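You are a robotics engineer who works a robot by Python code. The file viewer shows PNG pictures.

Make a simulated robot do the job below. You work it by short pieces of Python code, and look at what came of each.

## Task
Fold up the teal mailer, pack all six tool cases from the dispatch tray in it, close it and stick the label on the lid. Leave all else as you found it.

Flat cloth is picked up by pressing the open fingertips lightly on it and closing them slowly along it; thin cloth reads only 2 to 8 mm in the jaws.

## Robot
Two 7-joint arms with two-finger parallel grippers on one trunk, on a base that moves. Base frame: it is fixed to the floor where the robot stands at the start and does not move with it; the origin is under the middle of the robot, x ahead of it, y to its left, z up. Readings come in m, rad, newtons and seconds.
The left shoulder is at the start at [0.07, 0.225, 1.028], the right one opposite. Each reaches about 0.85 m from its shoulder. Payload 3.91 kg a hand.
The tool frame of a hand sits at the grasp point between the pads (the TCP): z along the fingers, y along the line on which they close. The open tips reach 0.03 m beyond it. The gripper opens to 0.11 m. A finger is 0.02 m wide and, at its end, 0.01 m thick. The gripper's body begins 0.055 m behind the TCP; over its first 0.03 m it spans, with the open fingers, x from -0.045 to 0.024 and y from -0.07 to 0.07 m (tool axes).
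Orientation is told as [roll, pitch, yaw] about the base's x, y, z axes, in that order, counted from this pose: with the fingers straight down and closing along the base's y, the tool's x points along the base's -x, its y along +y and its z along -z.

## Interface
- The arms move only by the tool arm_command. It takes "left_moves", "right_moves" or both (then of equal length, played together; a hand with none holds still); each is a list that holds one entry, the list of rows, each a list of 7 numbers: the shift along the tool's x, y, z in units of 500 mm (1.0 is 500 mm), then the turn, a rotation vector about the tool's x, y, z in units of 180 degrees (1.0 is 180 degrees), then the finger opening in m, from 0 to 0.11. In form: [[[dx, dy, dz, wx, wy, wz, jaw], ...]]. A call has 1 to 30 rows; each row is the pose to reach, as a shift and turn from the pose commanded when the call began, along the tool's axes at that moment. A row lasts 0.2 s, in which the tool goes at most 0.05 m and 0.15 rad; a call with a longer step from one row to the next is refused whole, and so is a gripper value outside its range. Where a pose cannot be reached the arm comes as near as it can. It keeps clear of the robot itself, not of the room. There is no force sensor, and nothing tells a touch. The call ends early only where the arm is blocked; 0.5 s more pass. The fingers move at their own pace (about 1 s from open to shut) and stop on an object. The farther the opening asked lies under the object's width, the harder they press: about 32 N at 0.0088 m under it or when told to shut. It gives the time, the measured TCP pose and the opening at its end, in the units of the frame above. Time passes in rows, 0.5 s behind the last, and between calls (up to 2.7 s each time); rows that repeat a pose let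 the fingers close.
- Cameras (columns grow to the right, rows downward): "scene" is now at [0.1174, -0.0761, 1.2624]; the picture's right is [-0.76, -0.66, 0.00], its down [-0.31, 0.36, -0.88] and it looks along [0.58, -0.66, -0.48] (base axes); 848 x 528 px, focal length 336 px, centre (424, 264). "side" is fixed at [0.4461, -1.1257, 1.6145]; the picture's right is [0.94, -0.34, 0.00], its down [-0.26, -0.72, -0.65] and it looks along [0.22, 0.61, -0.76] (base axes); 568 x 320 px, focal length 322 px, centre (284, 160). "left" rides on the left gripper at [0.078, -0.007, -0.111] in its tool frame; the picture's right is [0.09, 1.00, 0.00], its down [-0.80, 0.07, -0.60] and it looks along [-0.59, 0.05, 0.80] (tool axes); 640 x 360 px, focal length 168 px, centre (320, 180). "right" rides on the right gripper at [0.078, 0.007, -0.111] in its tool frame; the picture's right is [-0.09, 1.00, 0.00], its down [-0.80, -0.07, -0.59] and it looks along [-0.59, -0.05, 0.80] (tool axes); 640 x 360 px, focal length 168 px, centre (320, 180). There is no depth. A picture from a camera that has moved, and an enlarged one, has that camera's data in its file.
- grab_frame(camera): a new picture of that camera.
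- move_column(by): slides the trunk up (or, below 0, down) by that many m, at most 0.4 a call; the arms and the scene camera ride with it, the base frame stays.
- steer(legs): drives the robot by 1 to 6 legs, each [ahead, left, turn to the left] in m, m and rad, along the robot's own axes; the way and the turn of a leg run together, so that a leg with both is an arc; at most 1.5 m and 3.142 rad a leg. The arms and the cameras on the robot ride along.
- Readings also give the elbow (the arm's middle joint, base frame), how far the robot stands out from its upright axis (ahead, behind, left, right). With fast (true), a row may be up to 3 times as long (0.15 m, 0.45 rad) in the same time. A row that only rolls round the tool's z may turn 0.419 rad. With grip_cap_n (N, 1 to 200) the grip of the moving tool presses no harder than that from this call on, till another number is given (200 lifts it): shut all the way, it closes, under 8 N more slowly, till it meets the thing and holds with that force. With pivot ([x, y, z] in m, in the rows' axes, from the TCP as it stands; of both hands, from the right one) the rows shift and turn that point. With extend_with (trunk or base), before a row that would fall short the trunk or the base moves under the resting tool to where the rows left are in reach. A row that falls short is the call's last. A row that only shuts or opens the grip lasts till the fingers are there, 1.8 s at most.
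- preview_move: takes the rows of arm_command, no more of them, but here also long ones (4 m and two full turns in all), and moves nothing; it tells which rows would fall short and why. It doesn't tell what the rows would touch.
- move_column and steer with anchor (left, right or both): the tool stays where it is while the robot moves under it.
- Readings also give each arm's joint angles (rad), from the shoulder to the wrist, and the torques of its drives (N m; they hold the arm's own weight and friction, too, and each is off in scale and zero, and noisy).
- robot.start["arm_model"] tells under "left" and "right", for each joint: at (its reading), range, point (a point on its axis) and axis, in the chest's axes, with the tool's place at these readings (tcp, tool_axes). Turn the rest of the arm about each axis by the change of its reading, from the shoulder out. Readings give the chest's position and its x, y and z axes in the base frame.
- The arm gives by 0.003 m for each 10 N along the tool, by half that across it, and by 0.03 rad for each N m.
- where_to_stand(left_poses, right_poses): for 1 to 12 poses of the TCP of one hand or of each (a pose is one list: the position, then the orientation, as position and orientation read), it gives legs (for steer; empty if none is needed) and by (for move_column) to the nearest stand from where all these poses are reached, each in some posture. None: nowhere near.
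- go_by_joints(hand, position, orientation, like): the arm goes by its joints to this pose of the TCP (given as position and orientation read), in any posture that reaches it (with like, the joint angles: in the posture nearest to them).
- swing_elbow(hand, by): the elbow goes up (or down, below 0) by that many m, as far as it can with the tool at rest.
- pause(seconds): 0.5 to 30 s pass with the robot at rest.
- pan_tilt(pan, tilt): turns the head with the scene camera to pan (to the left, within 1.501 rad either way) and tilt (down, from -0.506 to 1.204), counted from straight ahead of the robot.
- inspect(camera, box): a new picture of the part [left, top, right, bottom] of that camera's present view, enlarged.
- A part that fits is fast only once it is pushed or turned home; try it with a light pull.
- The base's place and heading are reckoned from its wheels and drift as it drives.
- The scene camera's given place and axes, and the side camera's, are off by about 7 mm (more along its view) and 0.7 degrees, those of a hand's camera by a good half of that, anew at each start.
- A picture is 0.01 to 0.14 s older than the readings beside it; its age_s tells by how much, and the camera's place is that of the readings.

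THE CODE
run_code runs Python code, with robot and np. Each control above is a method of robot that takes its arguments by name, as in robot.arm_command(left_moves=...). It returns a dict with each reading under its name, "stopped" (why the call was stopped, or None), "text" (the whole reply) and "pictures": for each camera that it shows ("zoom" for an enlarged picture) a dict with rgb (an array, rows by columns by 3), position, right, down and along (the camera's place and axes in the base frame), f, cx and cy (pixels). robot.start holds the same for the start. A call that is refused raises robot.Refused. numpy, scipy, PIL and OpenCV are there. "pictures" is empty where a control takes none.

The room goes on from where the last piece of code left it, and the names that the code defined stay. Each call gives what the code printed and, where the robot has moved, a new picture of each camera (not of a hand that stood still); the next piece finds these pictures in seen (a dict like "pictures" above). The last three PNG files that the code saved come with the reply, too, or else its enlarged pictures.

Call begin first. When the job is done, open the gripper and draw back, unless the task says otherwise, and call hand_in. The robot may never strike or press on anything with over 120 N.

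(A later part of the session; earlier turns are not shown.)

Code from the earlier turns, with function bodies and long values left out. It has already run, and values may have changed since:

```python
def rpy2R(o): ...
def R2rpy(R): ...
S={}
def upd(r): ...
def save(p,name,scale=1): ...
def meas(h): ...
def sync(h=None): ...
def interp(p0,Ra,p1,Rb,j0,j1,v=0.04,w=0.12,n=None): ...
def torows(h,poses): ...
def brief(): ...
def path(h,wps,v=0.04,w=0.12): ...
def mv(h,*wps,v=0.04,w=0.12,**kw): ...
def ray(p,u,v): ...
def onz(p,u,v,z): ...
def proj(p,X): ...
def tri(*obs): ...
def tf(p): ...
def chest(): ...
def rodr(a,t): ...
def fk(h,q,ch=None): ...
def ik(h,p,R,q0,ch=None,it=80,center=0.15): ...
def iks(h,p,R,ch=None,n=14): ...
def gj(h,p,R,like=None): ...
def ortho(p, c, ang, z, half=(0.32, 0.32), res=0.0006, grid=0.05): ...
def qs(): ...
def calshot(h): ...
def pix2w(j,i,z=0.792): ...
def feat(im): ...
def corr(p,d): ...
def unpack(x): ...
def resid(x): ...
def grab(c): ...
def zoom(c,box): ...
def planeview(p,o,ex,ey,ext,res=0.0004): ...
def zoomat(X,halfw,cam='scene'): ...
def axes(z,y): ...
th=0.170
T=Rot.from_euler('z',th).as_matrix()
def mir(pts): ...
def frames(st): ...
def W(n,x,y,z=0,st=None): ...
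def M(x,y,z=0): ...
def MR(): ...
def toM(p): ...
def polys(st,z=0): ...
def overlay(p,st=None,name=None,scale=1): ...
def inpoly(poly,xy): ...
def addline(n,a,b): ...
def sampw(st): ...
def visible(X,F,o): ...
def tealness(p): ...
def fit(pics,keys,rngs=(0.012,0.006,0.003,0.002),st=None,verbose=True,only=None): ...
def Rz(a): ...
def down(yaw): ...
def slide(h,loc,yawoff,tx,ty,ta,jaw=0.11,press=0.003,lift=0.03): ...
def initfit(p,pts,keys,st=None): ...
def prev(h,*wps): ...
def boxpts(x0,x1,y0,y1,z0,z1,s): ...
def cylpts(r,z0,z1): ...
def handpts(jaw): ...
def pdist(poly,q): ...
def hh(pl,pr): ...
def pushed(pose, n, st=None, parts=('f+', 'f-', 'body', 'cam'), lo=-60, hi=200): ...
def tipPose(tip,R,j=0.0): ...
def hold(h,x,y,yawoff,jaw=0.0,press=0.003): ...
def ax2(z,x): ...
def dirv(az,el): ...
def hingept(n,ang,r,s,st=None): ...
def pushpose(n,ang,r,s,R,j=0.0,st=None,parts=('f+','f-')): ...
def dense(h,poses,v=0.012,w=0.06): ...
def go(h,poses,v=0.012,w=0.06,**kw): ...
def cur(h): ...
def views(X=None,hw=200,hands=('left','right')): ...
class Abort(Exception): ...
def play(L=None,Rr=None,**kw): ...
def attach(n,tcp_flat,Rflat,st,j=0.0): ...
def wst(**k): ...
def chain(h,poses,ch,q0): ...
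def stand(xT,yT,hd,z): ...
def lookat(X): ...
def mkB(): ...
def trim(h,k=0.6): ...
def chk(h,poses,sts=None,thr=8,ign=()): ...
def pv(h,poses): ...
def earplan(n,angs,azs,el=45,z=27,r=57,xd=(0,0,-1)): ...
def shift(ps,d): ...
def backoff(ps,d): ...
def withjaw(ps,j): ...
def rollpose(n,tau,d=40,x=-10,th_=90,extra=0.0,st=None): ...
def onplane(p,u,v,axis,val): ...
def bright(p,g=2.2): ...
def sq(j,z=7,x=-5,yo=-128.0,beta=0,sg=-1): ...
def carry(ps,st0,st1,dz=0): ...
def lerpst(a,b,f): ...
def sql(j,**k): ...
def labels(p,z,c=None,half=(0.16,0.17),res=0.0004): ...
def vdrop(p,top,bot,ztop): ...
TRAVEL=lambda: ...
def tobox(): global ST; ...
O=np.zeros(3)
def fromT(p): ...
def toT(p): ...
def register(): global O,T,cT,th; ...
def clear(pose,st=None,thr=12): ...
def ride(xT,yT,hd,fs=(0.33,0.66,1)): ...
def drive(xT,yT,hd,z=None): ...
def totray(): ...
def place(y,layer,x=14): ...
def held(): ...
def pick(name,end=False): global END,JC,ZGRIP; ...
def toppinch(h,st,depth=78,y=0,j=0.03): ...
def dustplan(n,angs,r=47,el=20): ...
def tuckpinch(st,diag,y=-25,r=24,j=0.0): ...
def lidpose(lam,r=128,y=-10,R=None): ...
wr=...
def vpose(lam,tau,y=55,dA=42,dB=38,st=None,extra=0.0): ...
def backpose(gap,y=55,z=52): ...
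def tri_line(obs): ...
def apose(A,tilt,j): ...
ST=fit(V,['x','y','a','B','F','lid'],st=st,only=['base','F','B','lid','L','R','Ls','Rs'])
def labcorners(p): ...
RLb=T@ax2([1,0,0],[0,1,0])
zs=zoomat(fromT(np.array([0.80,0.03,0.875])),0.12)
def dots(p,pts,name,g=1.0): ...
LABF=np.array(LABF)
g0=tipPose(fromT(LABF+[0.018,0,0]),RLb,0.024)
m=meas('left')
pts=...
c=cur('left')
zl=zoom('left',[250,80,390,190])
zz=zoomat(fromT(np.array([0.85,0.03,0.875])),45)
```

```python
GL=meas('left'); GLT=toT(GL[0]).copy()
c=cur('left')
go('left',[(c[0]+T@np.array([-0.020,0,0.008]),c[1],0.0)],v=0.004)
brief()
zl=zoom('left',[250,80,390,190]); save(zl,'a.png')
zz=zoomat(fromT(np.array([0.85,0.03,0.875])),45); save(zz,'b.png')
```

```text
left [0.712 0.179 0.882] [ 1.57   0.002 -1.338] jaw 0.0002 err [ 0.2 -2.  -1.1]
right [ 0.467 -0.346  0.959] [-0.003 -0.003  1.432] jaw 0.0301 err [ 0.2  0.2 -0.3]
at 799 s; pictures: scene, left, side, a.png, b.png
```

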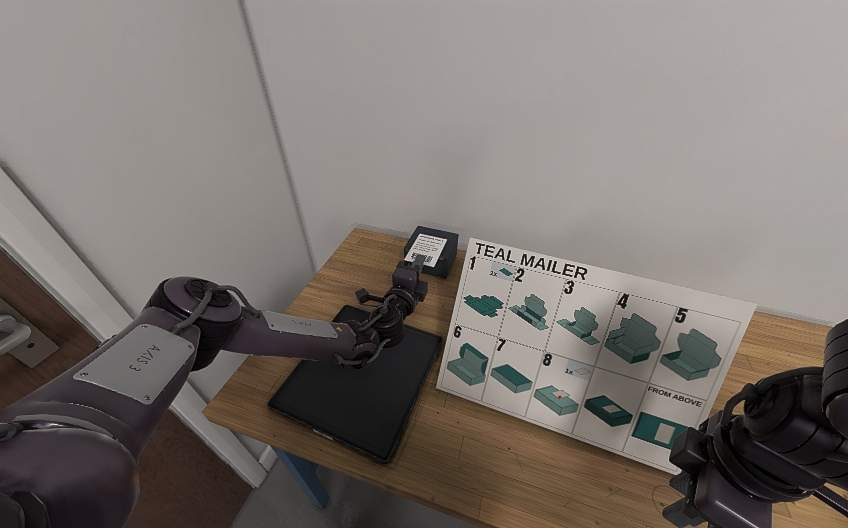

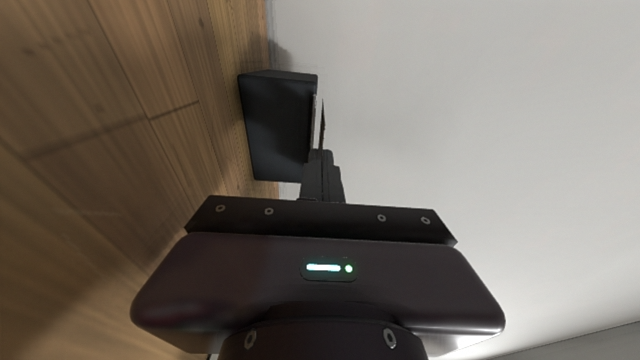

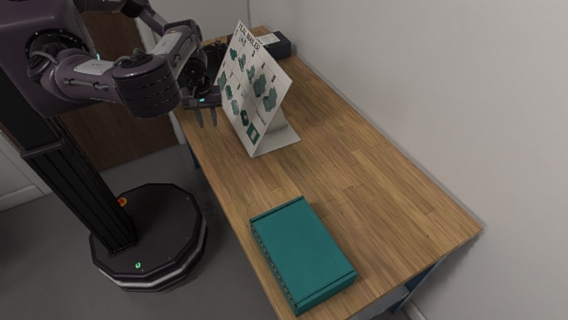

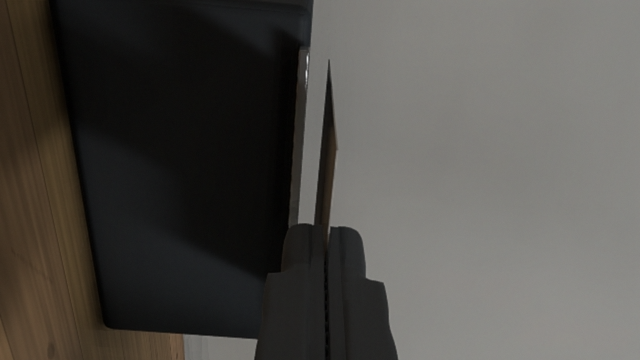

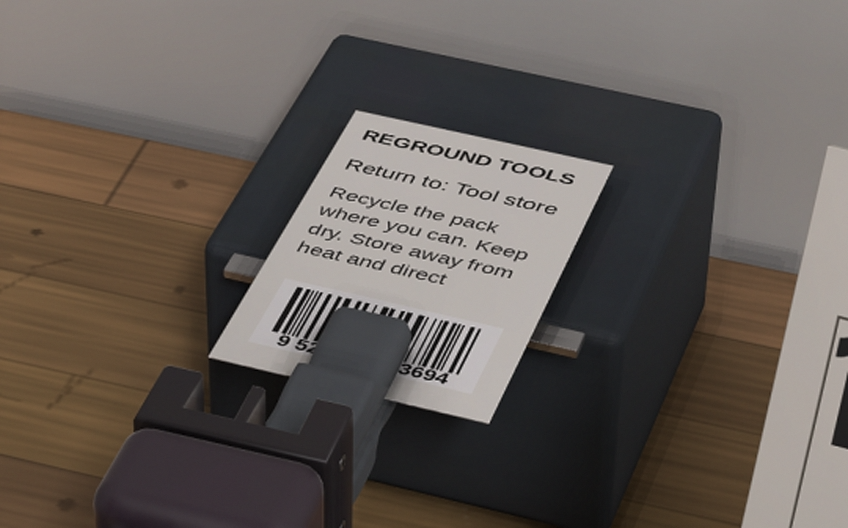

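```python
import inspect as _i
c=cur('left')
go('left',[(c[0]+T@np.array([-0.03,0,0.04]),c[1],0.0)],v=0.012)
print('O',O,'th',th, 'start in T',toT(np.zeros(3)))
print(qs())
for pT in ([0.60,0.03,0.98],[0.50,0.0,1.0],[0.45,-0.05,1.0],[0.45,-0.10,0.98]):
    print(pT, pv('left',[(fromT(np.array(pT)),RLb,0.0)]))
print({k:v for k,v in S.items() if k not in('pictures','text')})
zz=zoomat(fromT(np.array([0.82,0.03,0.90])),60); save(zz,'b.png')
zl=zoom('left',[250,80,390,190]); save(zl,'a.png')
```

```text
O [-0.038 -0.027  0.   ] th 0.22949900562153294 start in T [0.043 0.017 0.   ]
qL [ 1.243  0.724 -2.135  1.421  0.927 -0.712 -0.185] qR [ 2.089  1.051 -2.087  2.311 -1.356  0.141  1.574]
None
PREV every row is in reach
[0.6, 0.03, 0.98] True
PREV every row is in reach
[0.5, 0.0, 1.0] True
PREV left hand would fall short: row 1 (row 1: the arm would meet the robot's body; short by 0.009 m and 0.0 rad; the last pose is in reach with the trunk moved by 0.05 m; with extend_with the robot looks for a place from which the rows are in reach)
[0.45, -0.05, 1.0] False
PREV every row is in reach
[0.45, -0.1, 0.98] True
{'stopped': None, 't': 800.2, 'left_position': [0.6825, 0.1752, 0.9232], 'left_orientation': [1.57, 0.002, -1.338], 'left_grip_width': 0.0002, 'left_joint angles': [1.243, 0.724, -2.135, 1.421, 0.927, -0.712, -0.185], 'left_joint torques': [20.18, 2.11, 6.28, 0.08, 2.19, 0.33, 0.04], 'left_elbow': [0.2539, 0.2638, 1.1223], 'right_position': [0.4667, -0.346, 0.9593], 'right_orientation': [-0.003, -0.003, 1.432], 'right_grip_width': 0.0301, 'right_joint angles': [2.089, 1.051, -2.087, 2.311, -1.356, 0.141, 1.574], 'right_joint torques': [9.61, -3.46, 6.33, -1.88, 0.02, -0.03, 0.01], 'right_elbow': [0.3871, -0.6177, 1.2809], 'trunk travel left (down, up)': [-0.706, 0.234],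 'robot x, y, heading': [0.0641, -0.2029, 0.23], 'stands out': [0.715, 0.265, 0.49, 0.548], 'chest position': [0.0705, -0.2025, 1.2082], 'chest axes': [[0.9744, 0.2247, -0.0039], [-0.2247, 0.9744, 0.0001], [0.0038, 0.0008, 1.0]], 'head pan, tilt': [0.312, 0.714], 'arm_model': {'left': {'at': [2.59688, 0.20543, -1.96629, 1.88251, -1.07652, 0.90129, -3.00685], 'range': [[-1.15192, 2.96706], [-0.40143, 2.56563], [-2.56563, 2.56563], [0.03491, 2.51327], [-1.46608, 1.46608], [-2.00713, 2.00713], [-3.00197, 3.00197]], 'point': [[0.0676, 0.1566, 0.0001], [0.0676, 0.2266, 0.0], [0.113, 0.2451, 0.0754], [0.2277, 0.2702, 0.2507], [0.3117, 0.0055, 0.1834], [0.3701, -0.0025, 0.137], [0.3703, -0.0026, 0.082]], 'axis': [[0.0, -1.0, 0.0016], [-0.8565, 0.0008, 0.5162], [-0.5053, -0.2054, -0.8381], [0.7497, 0.3764, -0.5443], [-0.612, 0.0816, -0.7866], [0.1342, 0.991, -0.0016], [-0.0038, 0.0021, 1.0]], 'slides': [False, False, False, False, False, False, False], 'tcp': [0.3708, -0.0029, -0.0529], 'tool_axes': [[-1.0, -0.0001, -0.0038], [-0.0001, 1.0, -0.0021], [0.0038, -0.0021, -1.0]]}, 'right': {'at': [0.4681, 2.53963, -0.19286, 2.08567, -1.46206, 0.94457, 1.80153], 'range': [[-1.15192, 2.96706], [-0.40143, 2.56563], [-2.56563, 2.56563], [0.03491, 2.51327], [-1.46608, 1.46608], [-2.00713, 2.00713], [-3.00197, 3.00197]], 'point': [[0.0676, -0.1534, 0.0006], [0.0676, -0.2234, 0.0007], [0.0339, -0.2742, 0.0669], [-0.026, -0.396, 0.2284], [0.2582, -0.3672, 0.2278], [0.2723, -0.4264, 0.184], [0.2726, -0.4265, 0.129]], 'axis': [[0.0, -1.0, 0.0016], [-0.8914, -0.0007, -0.4532], [-0.3736, -0.5651, 0.7356], [-0.0811, 0.8099, 0.5809], [0.1298, -0.5693, 0.8118], [0.9736, 0.2284, 0.0044], [0.0049, -0.0015, -1.0]], 'slides': [False, False, False, False, False, False, False], 'tcp': [0.2732, -0.4267,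 -0.006], 'tool_axes': [[-1.0, 0.0004, -0.0049], [0.0004, 1.0, -0.0015], [0.0049, -0.0015, -1.0]]}}, 'left hand out of reach, approached as far as the arm can': 'row 11 (row 11: joint 3 at its end (1 is at the shoulder); short by 0.008 m and 0.105 rad)', "left joints allow a turn about the tool's z of": [3.142, -4.712], "right joints allow a turn about the tool's z of": [1.396, -4.538], 'right hand out of reach, approached as far as the arm can': 'row 3 (row 3: joint 5, 7 at its end (1 is at the shoulder); short by 0.01 m and 0.0 rad)'}
at 800 s; pictures: scene, left, side, b.png, a.png
```

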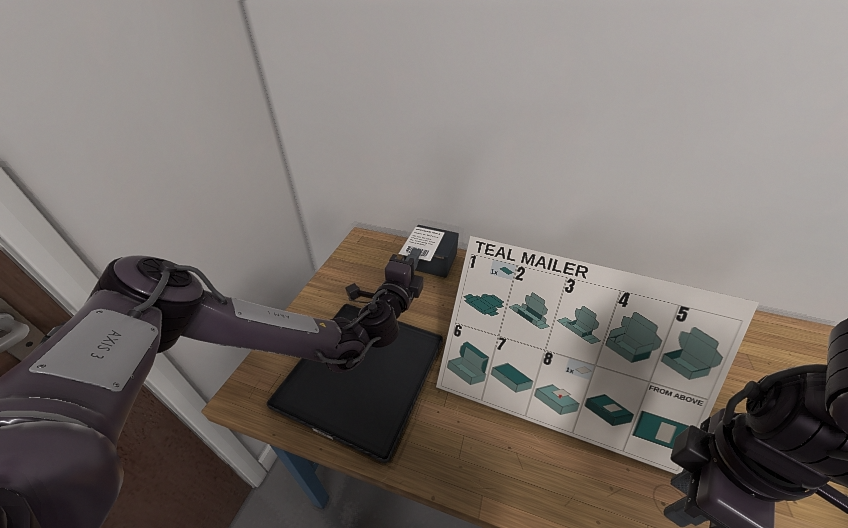

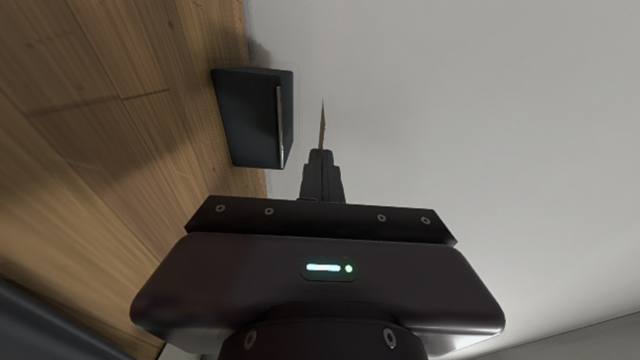

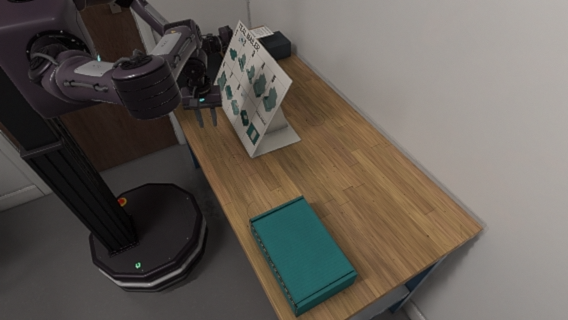

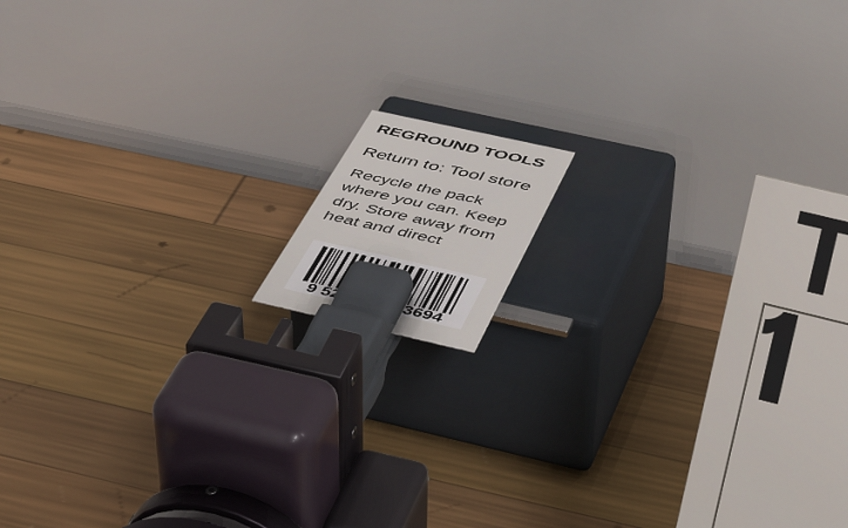

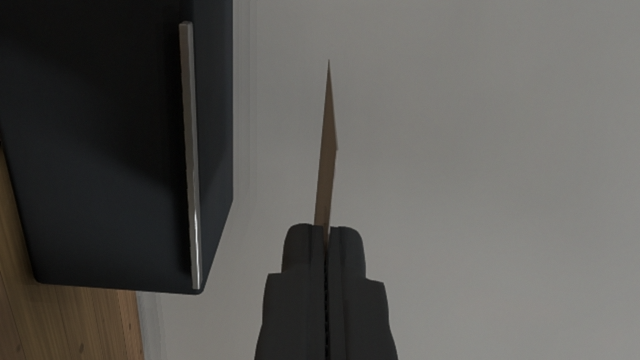

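```python
bT=toT(np.array([S['robot x, y, heading'][0],S['robot x, y, heading'][1],0])); print(bT)
def RLp(deg):
    a=np.radians(deg); return T@ax2([np.cos(a),0,-np.sin(a)],[0,1,0])
def virt(pT,st): # pose position for a virtual stand
    return fromT(np.array([pT[0]-st[0]+bT[0],pT[1]-st[1]+bT[1],pT[2]]))
for st in [(-0.08,-0.95),(-0.10,-0.98),(-0.12,-1.0),(-0.14,-0.95)]:
    print('---',st)
    pv('left',[(virt([0.65,-0.85,1.0],st),RLp(0),0.0),(virt([0.41,-0.91,0.98],st),RLp(8),0.0),(virt([0.40,-0.91,0.89],st),RLp(8),0.0),(virt([0.35,-0.91,0.895],st),RLp(8),0.0),(virt([0.35,-0.85,0.98],st),RLp(8),0.0)])
    Rr_=T@ax2([0,0.17,-0.985],[0,-1,0])
    pv('right',[(virt([0.52,-0.92,0.96],st),Rr_,0.0),(virt([0.52,-0.91,0.90],st),Rr_,0.0),(virt([0.52,-0.88,0.90],st),Rr_,0.0)])
print(cur('right')[1], T.T@cur('right')[1])
zz=zoom('scene',[520,350,740,490]); save(zz,'a.png')
```

```text
[ 0.06  -0.195  0.   ]
--- (-0.08, -0.95)
PREV every row is in reach
PREV every row is in reach
--- (-0.1, -0.98)
PREV every row is in reach
PREV right hand would fall short: row 3 (row 3: the arm would meet the robot's body; short by 0.023 m and 0.0 rad; no clear posture reaches the last pose from here; it does with the base 0.1 m ahead and 0.0 to the left; it does with the tool turned by [0.052, -0.244, -0.052] rad about the base axes; with extend_with the robot looks for a place from which the rows are in reach)
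--- (-0.12, -1.0)
PREV every row is in reach
PREV right hand would fall short: row 1, 2, 3 (row 1: the arm would meet the robot's body; short by 0.012 m and 0.017 rad; no clear posture reaches the last pose from here; it does with the base 0.1 m ahead and 0.0 to the left; it does with the tool turned by [0.122, -0.506, -0.087] rad about the base axes; with extend_with the robot looks for a place from which the rows are in reach)
--- (-0.14, -0.95)
PREV every row is in reach
PREV right hand would fall short: row 2, 3 (row 2: joint 3 at its end (1 is at the shoulder); short by 0.051 m and 0.0 rad; the last pose is in reach with the trunk moved by -0.05 m; with extend_with the robot looks for a place from which the rows are in reach)
[[-0.138 -0.99   0.003]
 [-0.99   0.138  0.003]
 [-0.003 -0.003 -1.   ]] [[-0.36  -0.933  0.004]
 [-0.933  0.36   0.002]
 [-0.003 -0.003 -1.   ]]
at 800 s; pictures: scene, side, a.png
```

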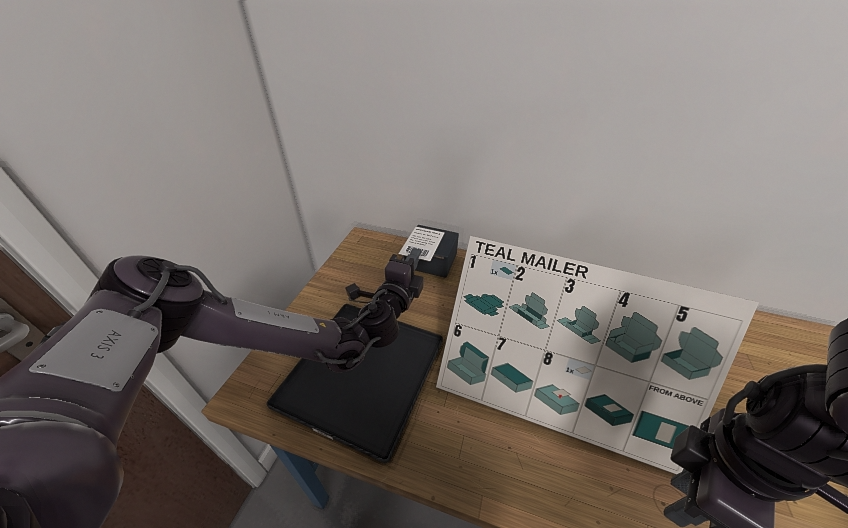

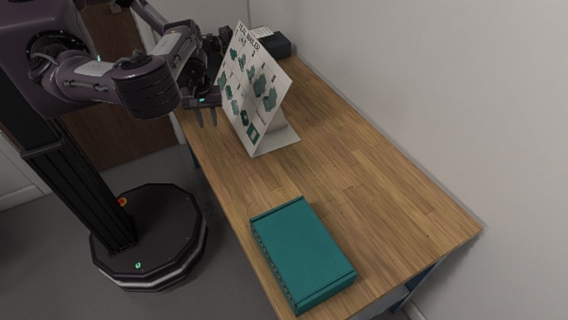

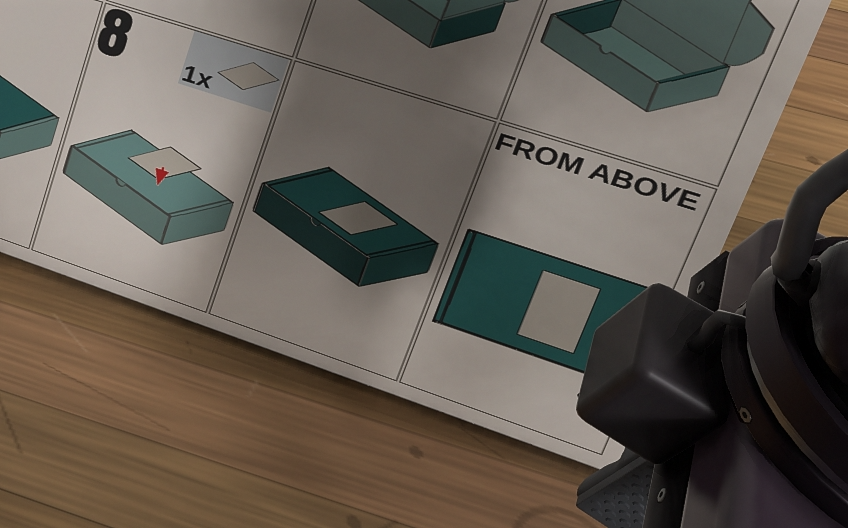

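```python
ps=grab('scene'); pd=grab('side')
print('TR',tri((ps,757,301),(pd,293,81)))
print('TL',tri((ps,470,237),(pd,239,20)))
for a,b in (((757,301),(293,81)),((470,237),(239,20))):
    r=tri((ps,*a),(pd,*b)); X=r[0] if isinstance(r,tuple) else r
    print(toT(X))
go('left',[(fromT(np.array([0.66,0.03,0.99])),RLp(0),0.0),(fromT(np.array([0.53,0.01,1.0])),RLp(0),0.0)],v=0.025)
brief(); print(qs(), toT(np.array(S['left_elbow'])), S['stands out'])
```

```text
TR (array([ 0.745, -0.383,  1.053]), [array([-0. ,  1.4]), array([ 0.4, -0.6])])
TL (array([0.685, 0.049, 1.044]), [array([ 0.2, -3.4]), array([-0.6,  1.7])])
[ 0.682 -0.525  1.053]
[ 0.722 -0.091  1.044]
left [0.476 0.104 1.   ] [ 1.571 -0.001 -1.342] jaw 0.0002 err [ 0.   0.3 -0.2]
right [ 0.466 -0.346  0.959] [-0.003 -0.001  1.432] jaw 0.0301 err [ 0.   0.4 -0.3]
qL [ 0.74   1.07  -1.822  2.283  1.475 -0.52  -1.141] qR [ 2.084  1.047 -2.089  2.306 -1.353  0.136  1.573]
None [0.239 0.281 1.09 ] [0.497, 0.265, 0.546, 0.548]
at 803 s; pictures: scene, left, side
```

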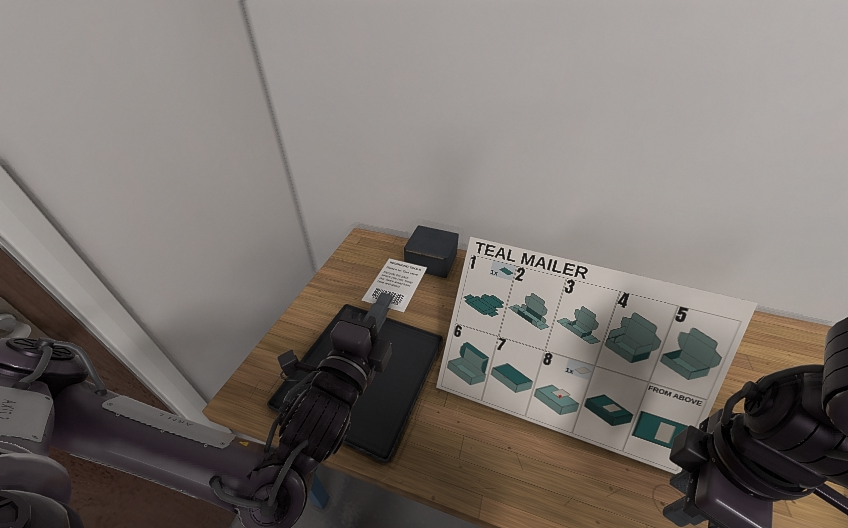

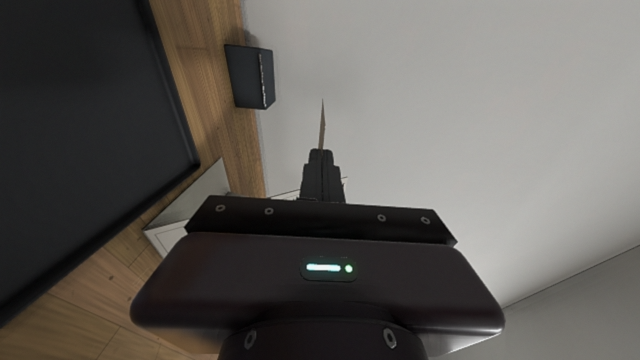

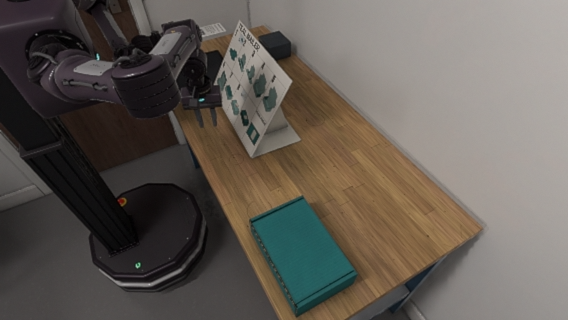

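```python
drive(-0.07,-0.195,0)
print(S['robot x, y, heading'], S['stopped'])
drive(-0.07,-0.95,0)
print(S['robot x, y, heading'], S['stopped'])
lookat(fromT(np.array([0.47,-0.89,0.87])))
brief(); print(ST)
ps=grab('scene'); overlay(ps,ST,'a.png')
```

```text
stand [-0.068 -0.195  0.   ] -0.008 1.2099
[-0.0602, -0.2322, 0.221] None
stand [-0.069 -0.967  0.   ] 0.012 1.2097
[0.1149, -0.9836, 0.241] None
left [ 0.519 -0.669  1.   ] [ 1.568 -0.001 -1.327] jaw 0.0002 err [ 0.8 -2.4  0.3]
right [ 0.517 -1.118  0.96 ] [-0.001 -0.003  1.45 ] jaw 0.0301 err [ 1.1 -1.9 -0.3]
{'F': 88.5, 'B': 88.5, 'FL': 90.0, 'FR': 90.0, 'BL': 90.0, 'BR': 90.0, 'lid': 92.0, 'tuck': 87.0, 'L': 90.0, 'Ls': 91.0, 'Li': 90.0, 'DL': 95.0, 'R': 89.0, 'Rs': 91.0, 'Ri': 90.0, 'DR': 94.0, 'x': 0.621839258692491, 'y': -0.7869378562055346, 'a': 0.21324404658321455, 'z': 0.802, 'rx': 0.0, 'ry': 0.0}
at 811 s; pictures: scene, right, left, side, a.png
```

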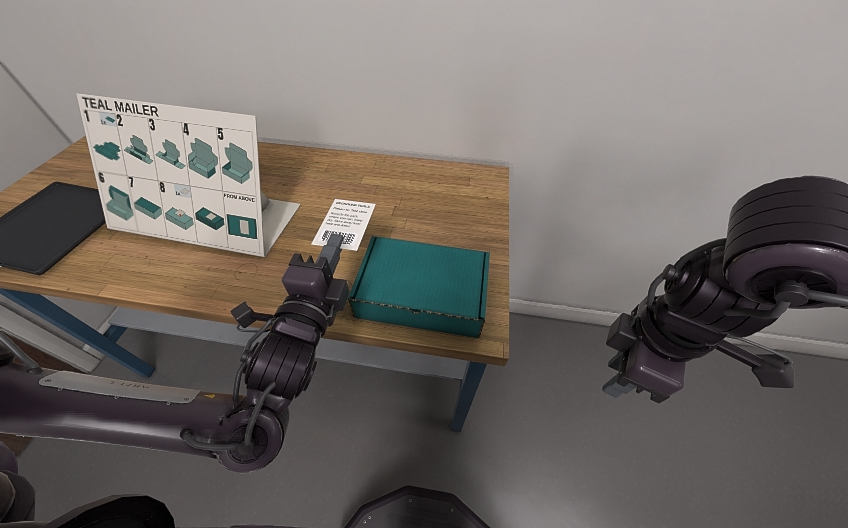

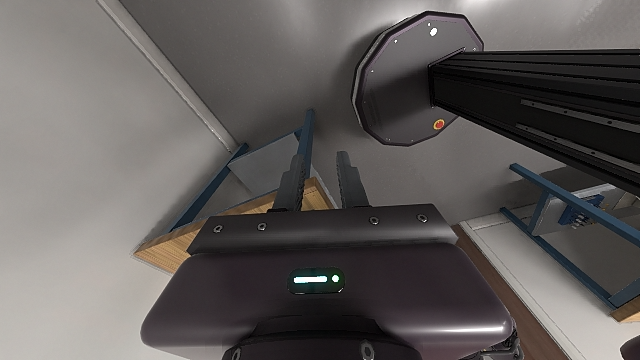

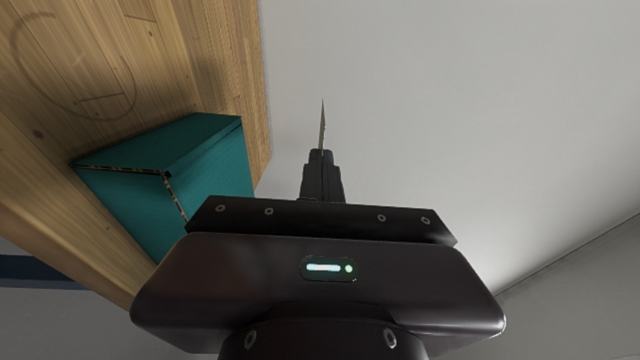

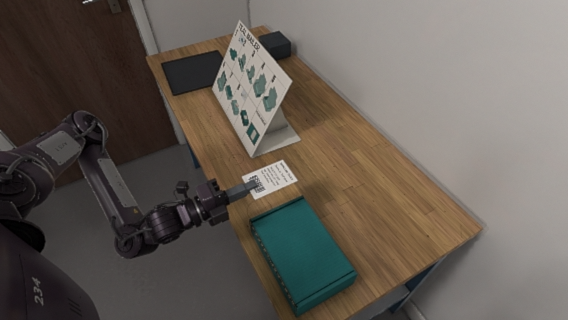

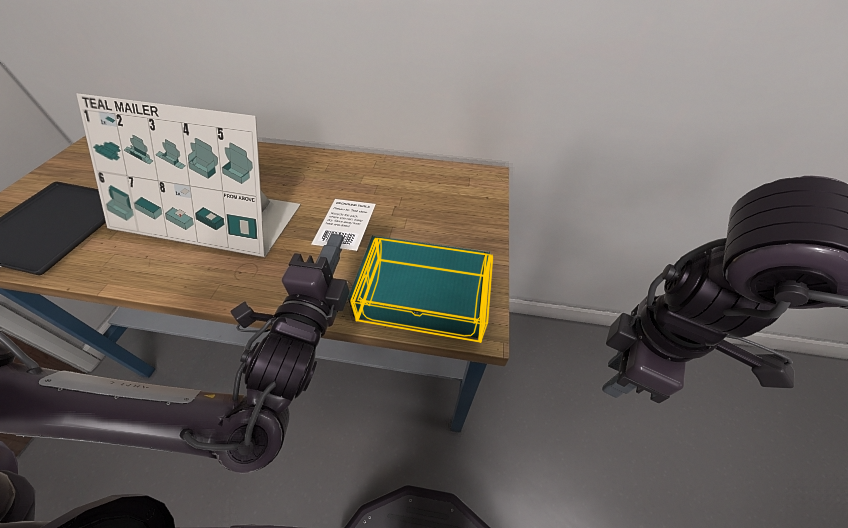

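```python
sync()
zb=zoomat(M(0,0,40),100)
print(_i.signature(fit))
r=fit([zb],['x','y','a'],[0.012,0.012,0.03],ST,only=['base','F','B','lid','L','R','Ls','Rs'])
print(r)
st=r[0] if isinstance(r,tuple) else r
overlay(zb,st,'a.png')
zbd=zoom('scene',[150,180,290,267]); save(zbd,'b.png')
save(zb,'c.png')
```

```text
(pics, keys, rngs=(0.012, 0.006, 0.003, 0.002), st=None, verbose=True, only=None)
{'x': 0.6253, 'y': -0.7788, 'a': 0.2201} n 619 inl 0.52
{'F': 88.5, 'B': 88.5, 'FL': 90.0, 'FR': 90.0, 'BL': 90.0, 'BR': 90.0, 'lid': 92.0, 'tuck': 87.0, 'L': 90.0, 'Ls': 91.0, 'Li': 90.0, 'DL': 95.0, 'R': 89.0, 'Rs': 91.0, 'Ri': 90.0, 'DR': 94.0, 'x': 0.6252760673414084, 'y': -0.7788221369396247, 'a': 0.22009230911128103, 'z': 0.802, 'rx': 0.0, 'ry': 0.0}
at 811 s; pictures: a.png, b.png, c.png
```

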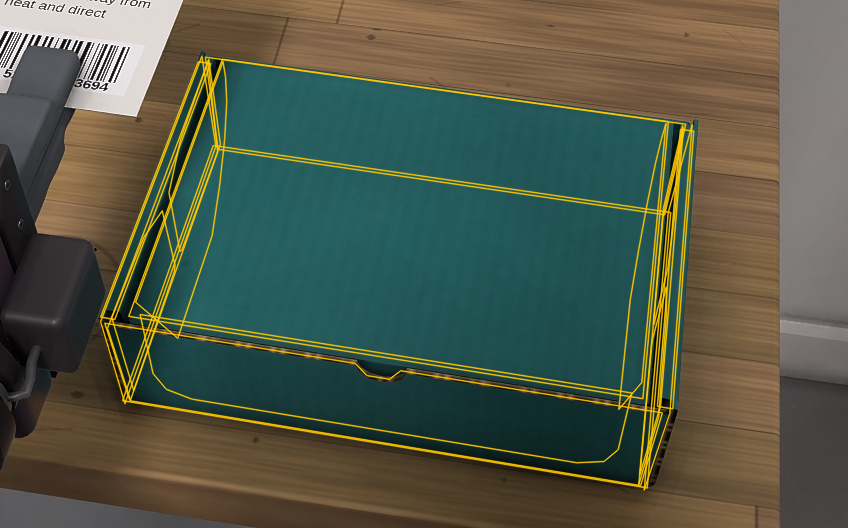

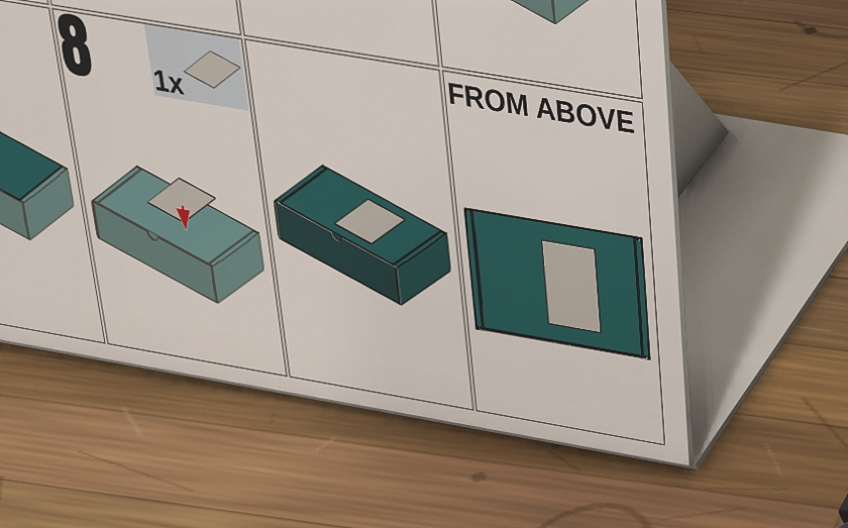

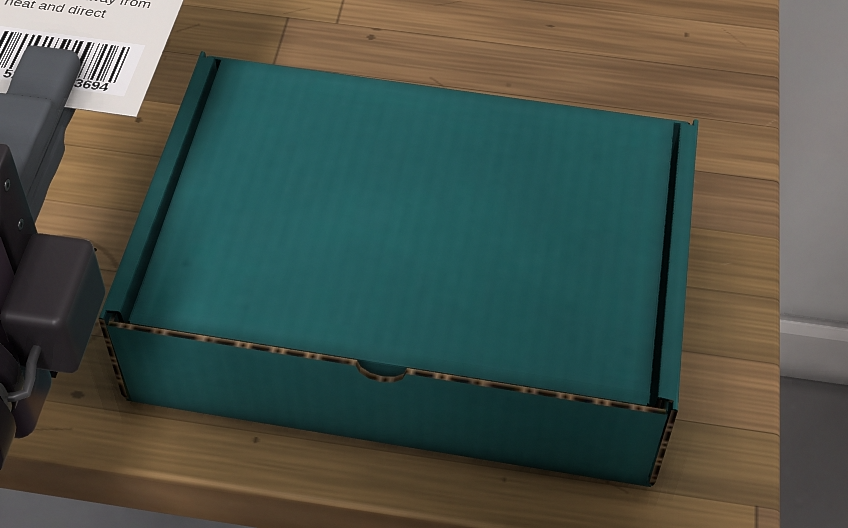

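```python
r=fit([zb],['x','y','a'],(0.004,0.002,0.002),st,only=['base','F','B','lid','L','R','Ls','Rs'])
ST.update(r); register(); print(th,O)
import cv2
# box outline on the board -> unit square
src=np.float32([[465,208],[642,237],[650,359],[476,329]])
Hm=cv2.getPerspectiveTransform(src,np.float32([[0,0],[1,0],[1,1],[0,1]]))
lab=cv2.perspectiveTransform(np.float32([[[542,240],[595,249],[601,332],[548,323]]]),Hm)[0]
print(lab, lab.mean(0))
for nm,(u,v),z in (('FL',(100,318),0.868),('FR',(678,409),0.868),('BL',(202,52),0.872),('BR',(698,121),0.872),('lidBL',(222,59),0.874),('lidBR',(673,123),0.874),('lidFL',(131,319),0.868),('lidFR',(650,400),0.868)):
    print(nm,toM(onz(zb,u,v,z)))
print(MR(), M(0,0,0))
```

```text
{'x': 0.6262, 'y': -0.7802, 'a': 0.2216} n 561 inl 0.75
reg 0.2379 [-0.04  -0.026  0.   ]
0.23787681711847786 [-0.04  -0.026  0.   ]
[[0.429 0.159]
 [0.729 0.161]
 [0.729 0.843]
 [0.425 0.844]] [0.578 0.502]
FL [-78.1 128.4  66. ]
FR [ -77.6 -127.6   66. ]
BL [ 84.7 126.5  70. ]
BR [  84.5 -126.9   70. ]
lidBL [ 80.  114.5  72. ]
lidBR [  79.  -114.6   72. ]
lidFL [-76.1 114.7  66. ]
lidFR [ -75.4 -115.6   66. ]
[[ 0.976 -0.22   0.   ]
 [ 0.22   0.976  0.   ]
 [ 0.     0.     1.   ]] [ 0.626 -0.78   0.802]
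at 811 s; pictures: none, as the robot has not moved
```

```python
def RLm(deg,yaw=0.0):
    a=np.radians(deg); return MR()@Rz(yaw)@ax2([np.cos(a),0,-np.sin(a)],[0,1,0])
def labPose(x,y,z,deg=6.5,yaw=0.0,j=0.0):
    # pose that puts the middle of the label's far edge at box point (x,y,z mm)
    R=RLm(deg,yaw); return (M(x,y,z)-R@np.array([0,0,0.124]),R,j)
pre=labPose(59,-20,110); lay=labPose(59,-20,71)
wl=[(labPose(75,60,170,3)),pre,lay,shift(lay,[-40,0,0]),shift(lay,[-45,40,90])]
print(pv('left',wl)); print(chk('left',wl[:2],[ST],0.005))
Rpin=MR()@ax2([0.10,0.17,-0.98],[0,-1,0])
pin=tipPose(M(61,-20,72),Rpin,0.0)
wr=[shift(pin,[-20,-120,90]),shift(pin,[0,0,50]),pin]
print(pv('right',wr))
print(hh(lay,pin))
print(toT(np.array([*S['robot x, y, heading'][:2],0])))
```

```text
PREV every row is in reach
True
Traceback (most recent call last):
  File "code115", line 8, in <module>
    print(pv('left',wl)); print(chk('left',wl[:2],[ST],0.005))
                                ~~~^^^^^^^^^^^^^^^^^^^^^^^^^^
  File "code40", line 6, in chk
    for k,v in clear(ps,sts[i] if sts else None,thr).items():
                        ~~~^^^
IndexError: list index out of range
at 811 s; pictures: scene, side
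```

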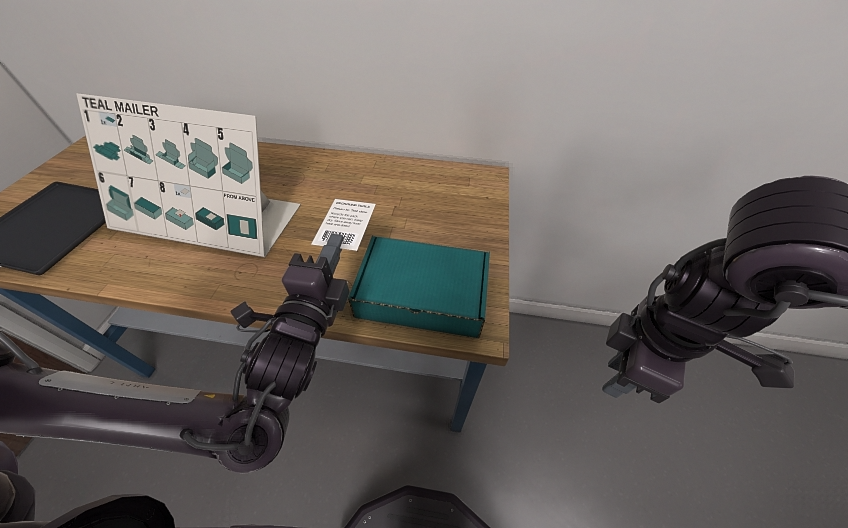

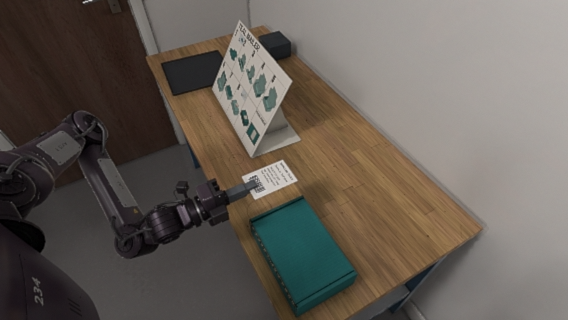

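```python
print([clear(p_,ST,0.02) for p_ in wl[:3]])
Rpin=MR()@ax2([0.10,0.17,-0.98],[0,-1,0])
pin=tipPose(M(61,-20,72),Rpin,0.0)
wr=[shift(pin,[-20,-120,90]),shift(pin,[0,0,50]),pin]
print(pv('right',wr))
print(hh(lay,pin))
print(toT(np.array([*S['robot x, y, heading'][:2],0])))
go('left',wl[:2],v=0.02,w=0.06); trim('left'); brief(); print(qs())
zb=zoomat(M(0,0,70),100); 
def labpts(h='left',ps=None):
    m=ps or meas(h)
    return [m[0]+m[1]@np.array([sx*0.038,0,z]) for sx,z in ((1,0.010),(-1,0.010),(1,0.124),(-1,0.124))]
dots(zb,[(X,(255,0,0)) for X in labpts()],'a.png')
```

```text
[{}, {}, {}]
PREV every row is in reach
True
61
[-0.075 -0.968  0.   ]
left [ 0.569 -0.811  0.925] [ 1.457  0.003 -1.352] jaw 0.0002 err [ 0.4  1.1 -0.3]
right [ 0.518 -1.118  0.959] [ 0.001 -0.004  1.45 ] jaw 0.0301 err [ 0.1  0.3 -1.5]
qL [ 0.178  0.435 -1.237  1.965  1.222 -0.41  -1.503] qR [ 2.084  1.047 -2.089  2.306 -1.353  0.138  1.573]
None
at 814 s; pictures: scene, left, side, a.png
```

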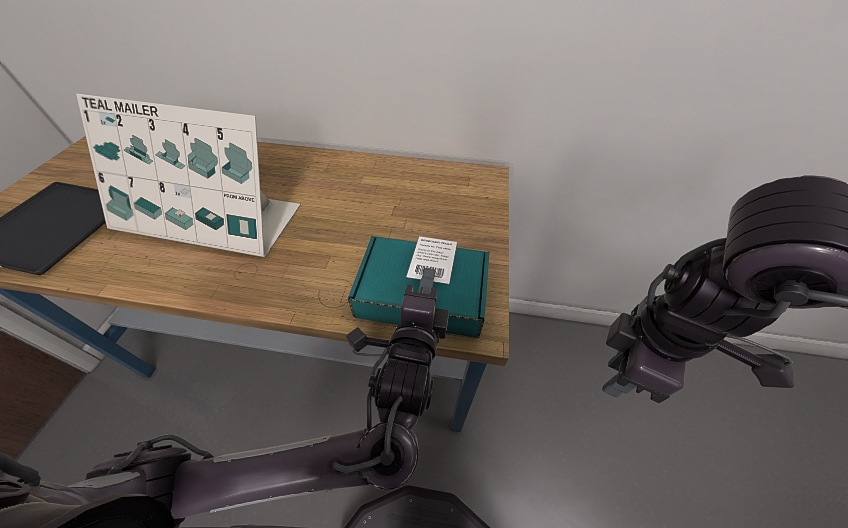

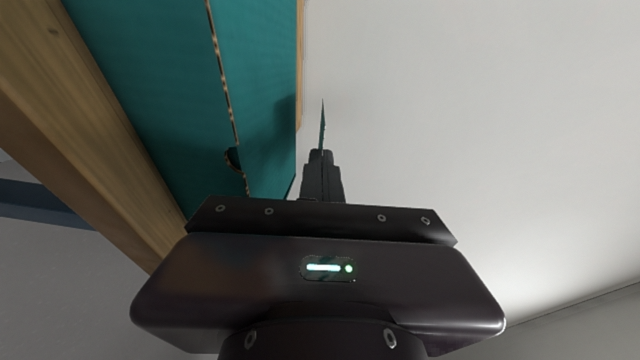

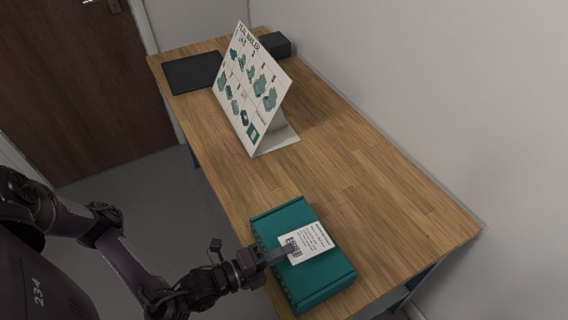

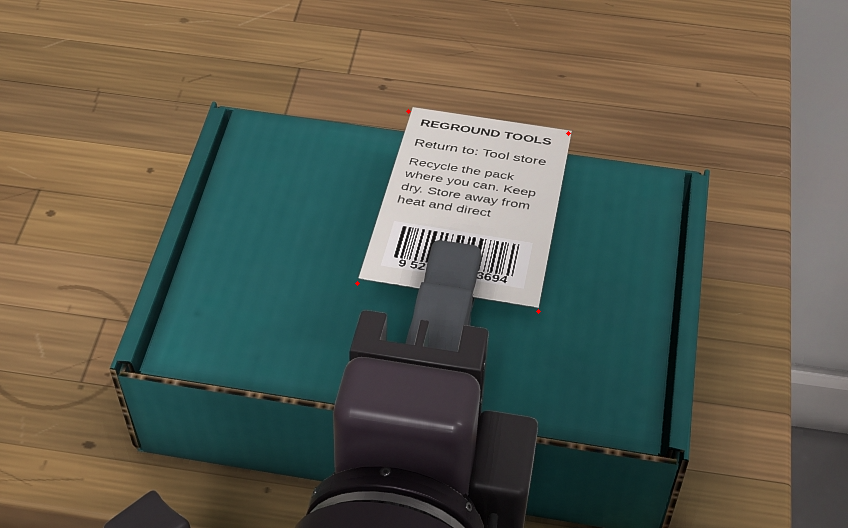

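```python
m=meas('left')
def onplane(p,u,v,o,n):
    d=p['along']+ (u-p['cx'])/p['f']*np.array(p['right'])+(v-p['cy'])/p['f']*np.array(p['down'])
    c=np.array(p['position']); return c+d*np.dot(o-c,n)/np.dot(d,n)
for nm,(u,v) in dict(FL=(359,278),FR=(539,306),BL=(412,107),BR=(571,130)).items():
    X=onplane(zb,u,v,m[0],m[1][:,1]); print(nm,toM(X),m[1].T@(X-m[0])*1000)
hov=shift(pin,[0,-90,45])
go('right',[shift(pin,[-20,-170,90]),hov],v=0.025,w=0.08); trim('right'); brief()
pr=grab('right'); dots(pr,[(X,(255,0,0)) for X in labpts()],'a.png')
```

```text
FL [-49.8  20.3 122. ] [37.892  0.    12.861]
FR [-50.2 -55.8 121.8] [-38.114   0.     12.635]
BL [ 63.6  18.9 109. ] [ 36.797  -0.    126.975]
BR [ 62.9 -57.2 108.8] [-39.272   0.    126.472]
left [ 0.569 -0.812  0.927] [ 1.457  0.001 -1.352] jaw 0.0002 err [-0.   0.5  1. ]
right [ 0.709 -0.877  0.95 ] [-0.105 -0.166  1.805] jaw 0.0 err [0.2 0.9 0.4]
at 818 s; pictures: scene, right, side, a.png
```

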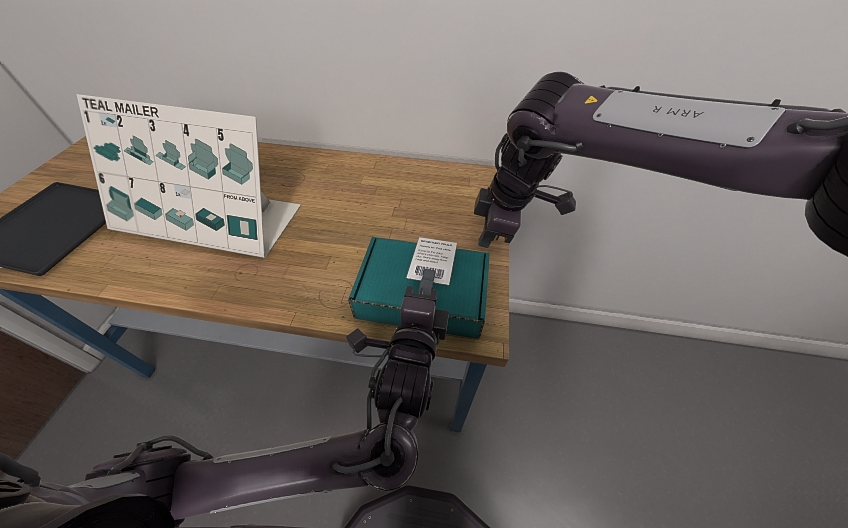

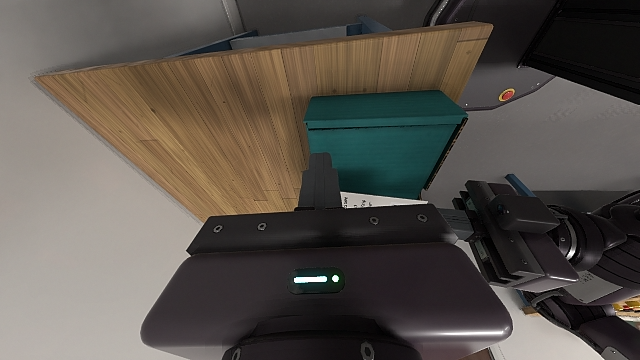

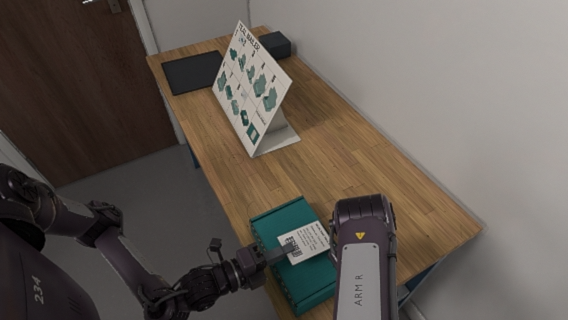

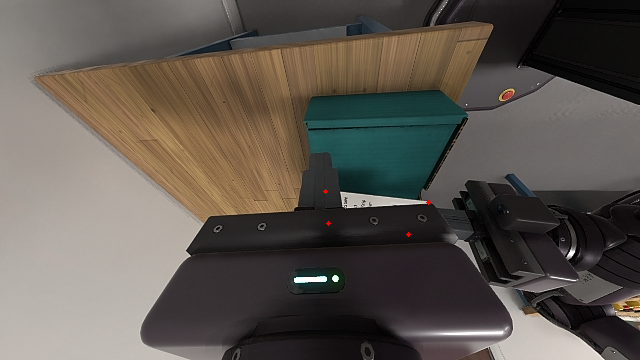

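```python
def lp(z,j=0.0,dx=0): return labPose(56+dx,-20.5,z,6.5,0.009,j)
go('left',[lp(78)],v=0.008); trim('left'); brief()
m=meas('left'); print(toM(m[0]+m[1]@np.array([0,0,0.126])))
zl=zoom('left',[250,70,390,180]); 
lidp=[(M(x,y,66+(x+76)/156*6),(255,255,0)) for x in (-76,-35,59,80) for y in (18,-20)]
dots(zl,[(X,(255,0,0)) for X in labpts()]+lidp,'a.png',1.6)
zb=zoomat(M(0,0,70),100); dots(zb,[(X,(255,0,0)) for X in labpts()],'b.png')
```

```text
left [ 0.565 -0.815  0.895] [ 1.46   0.002 -1.341] jaw 0.0002 err [-0.3  0.4  0.3]
right [ 0.708 -0.878  0.949] [-0.105 -0.166  1.805] jaw 0.0 err [0.1 0.7 0.3]
[ 57.5 -19.4  79. ]
at 820 s; pictures: scene, left, side, a.png, b.png
```

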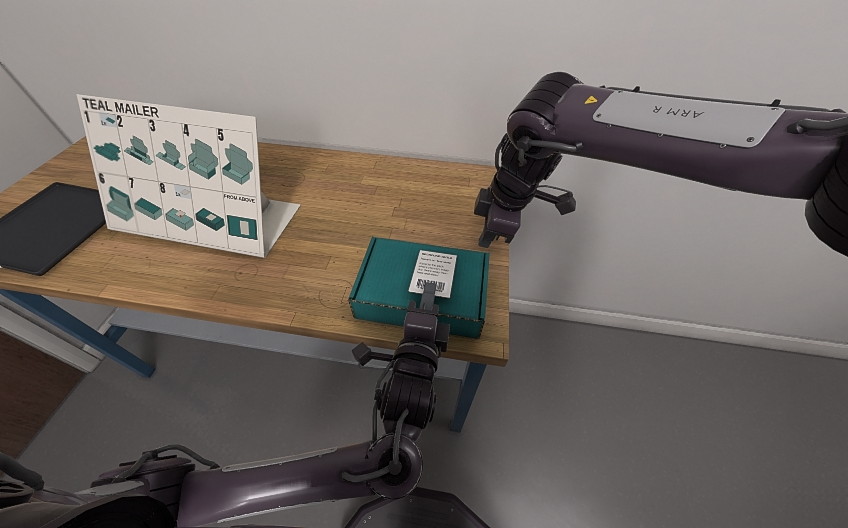

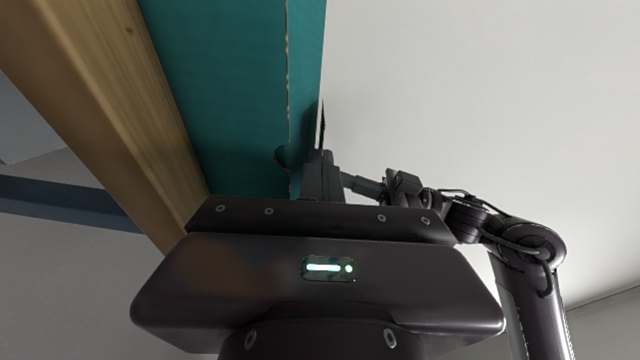

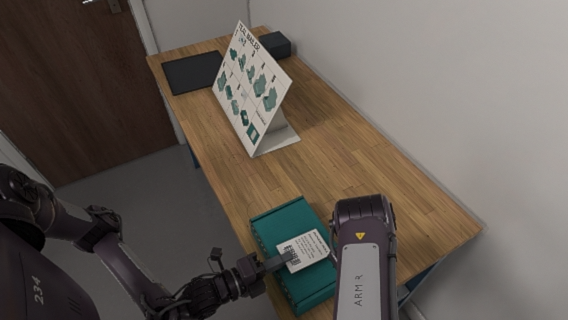

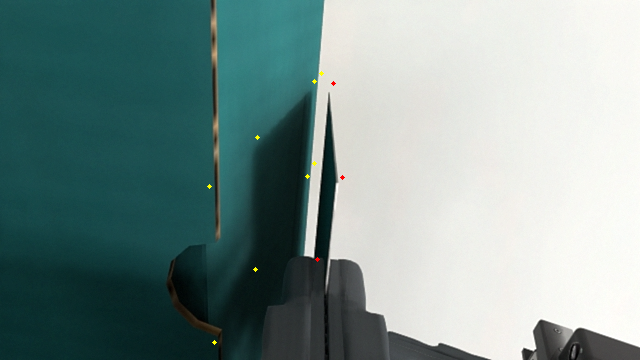

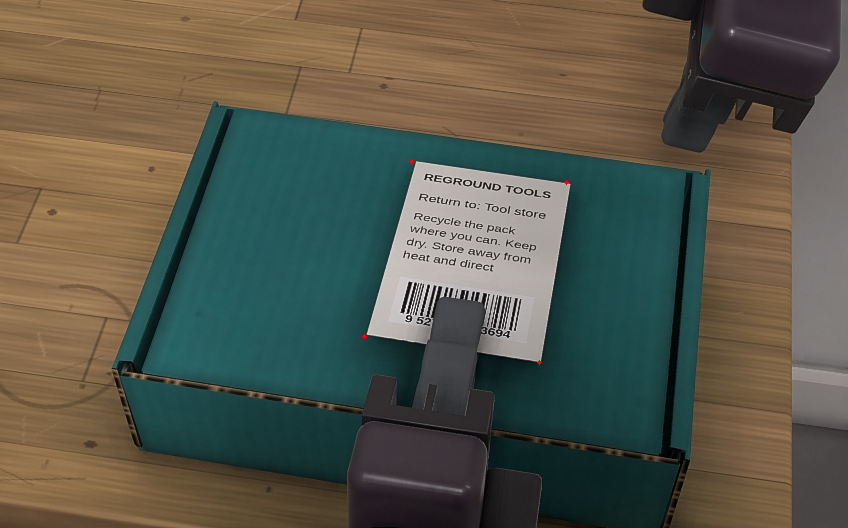

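```python
c=cur('left')
go('left',[shift(c,[1,-0.3,-7.5])],v=0.003); brief()
m=meas('left'); print(toM(m[0]+m[1]@np.array([0,0,0.126])))
zl=zoom('left',[250,70,390,180]); save(bright(zl,1.5),'a.png')
zb=zoomat(M(0,0,70),100); save(zb,'b.png')
```

```text
left [ 0.566 -0.816  0.888] [ 1.46   0.002 -1.339] jaw 0.0002 err [-0.  -0.9  0.8]
right [ 0.708 -0.877  0.949] [-0.105 -0.166  1.805] jaw 0.0 err [0.1 0.8 0.3]
[ 58.5 -20.8  72. ]
at 821 s; pictures: scene, left, side, a.png, b.png
```

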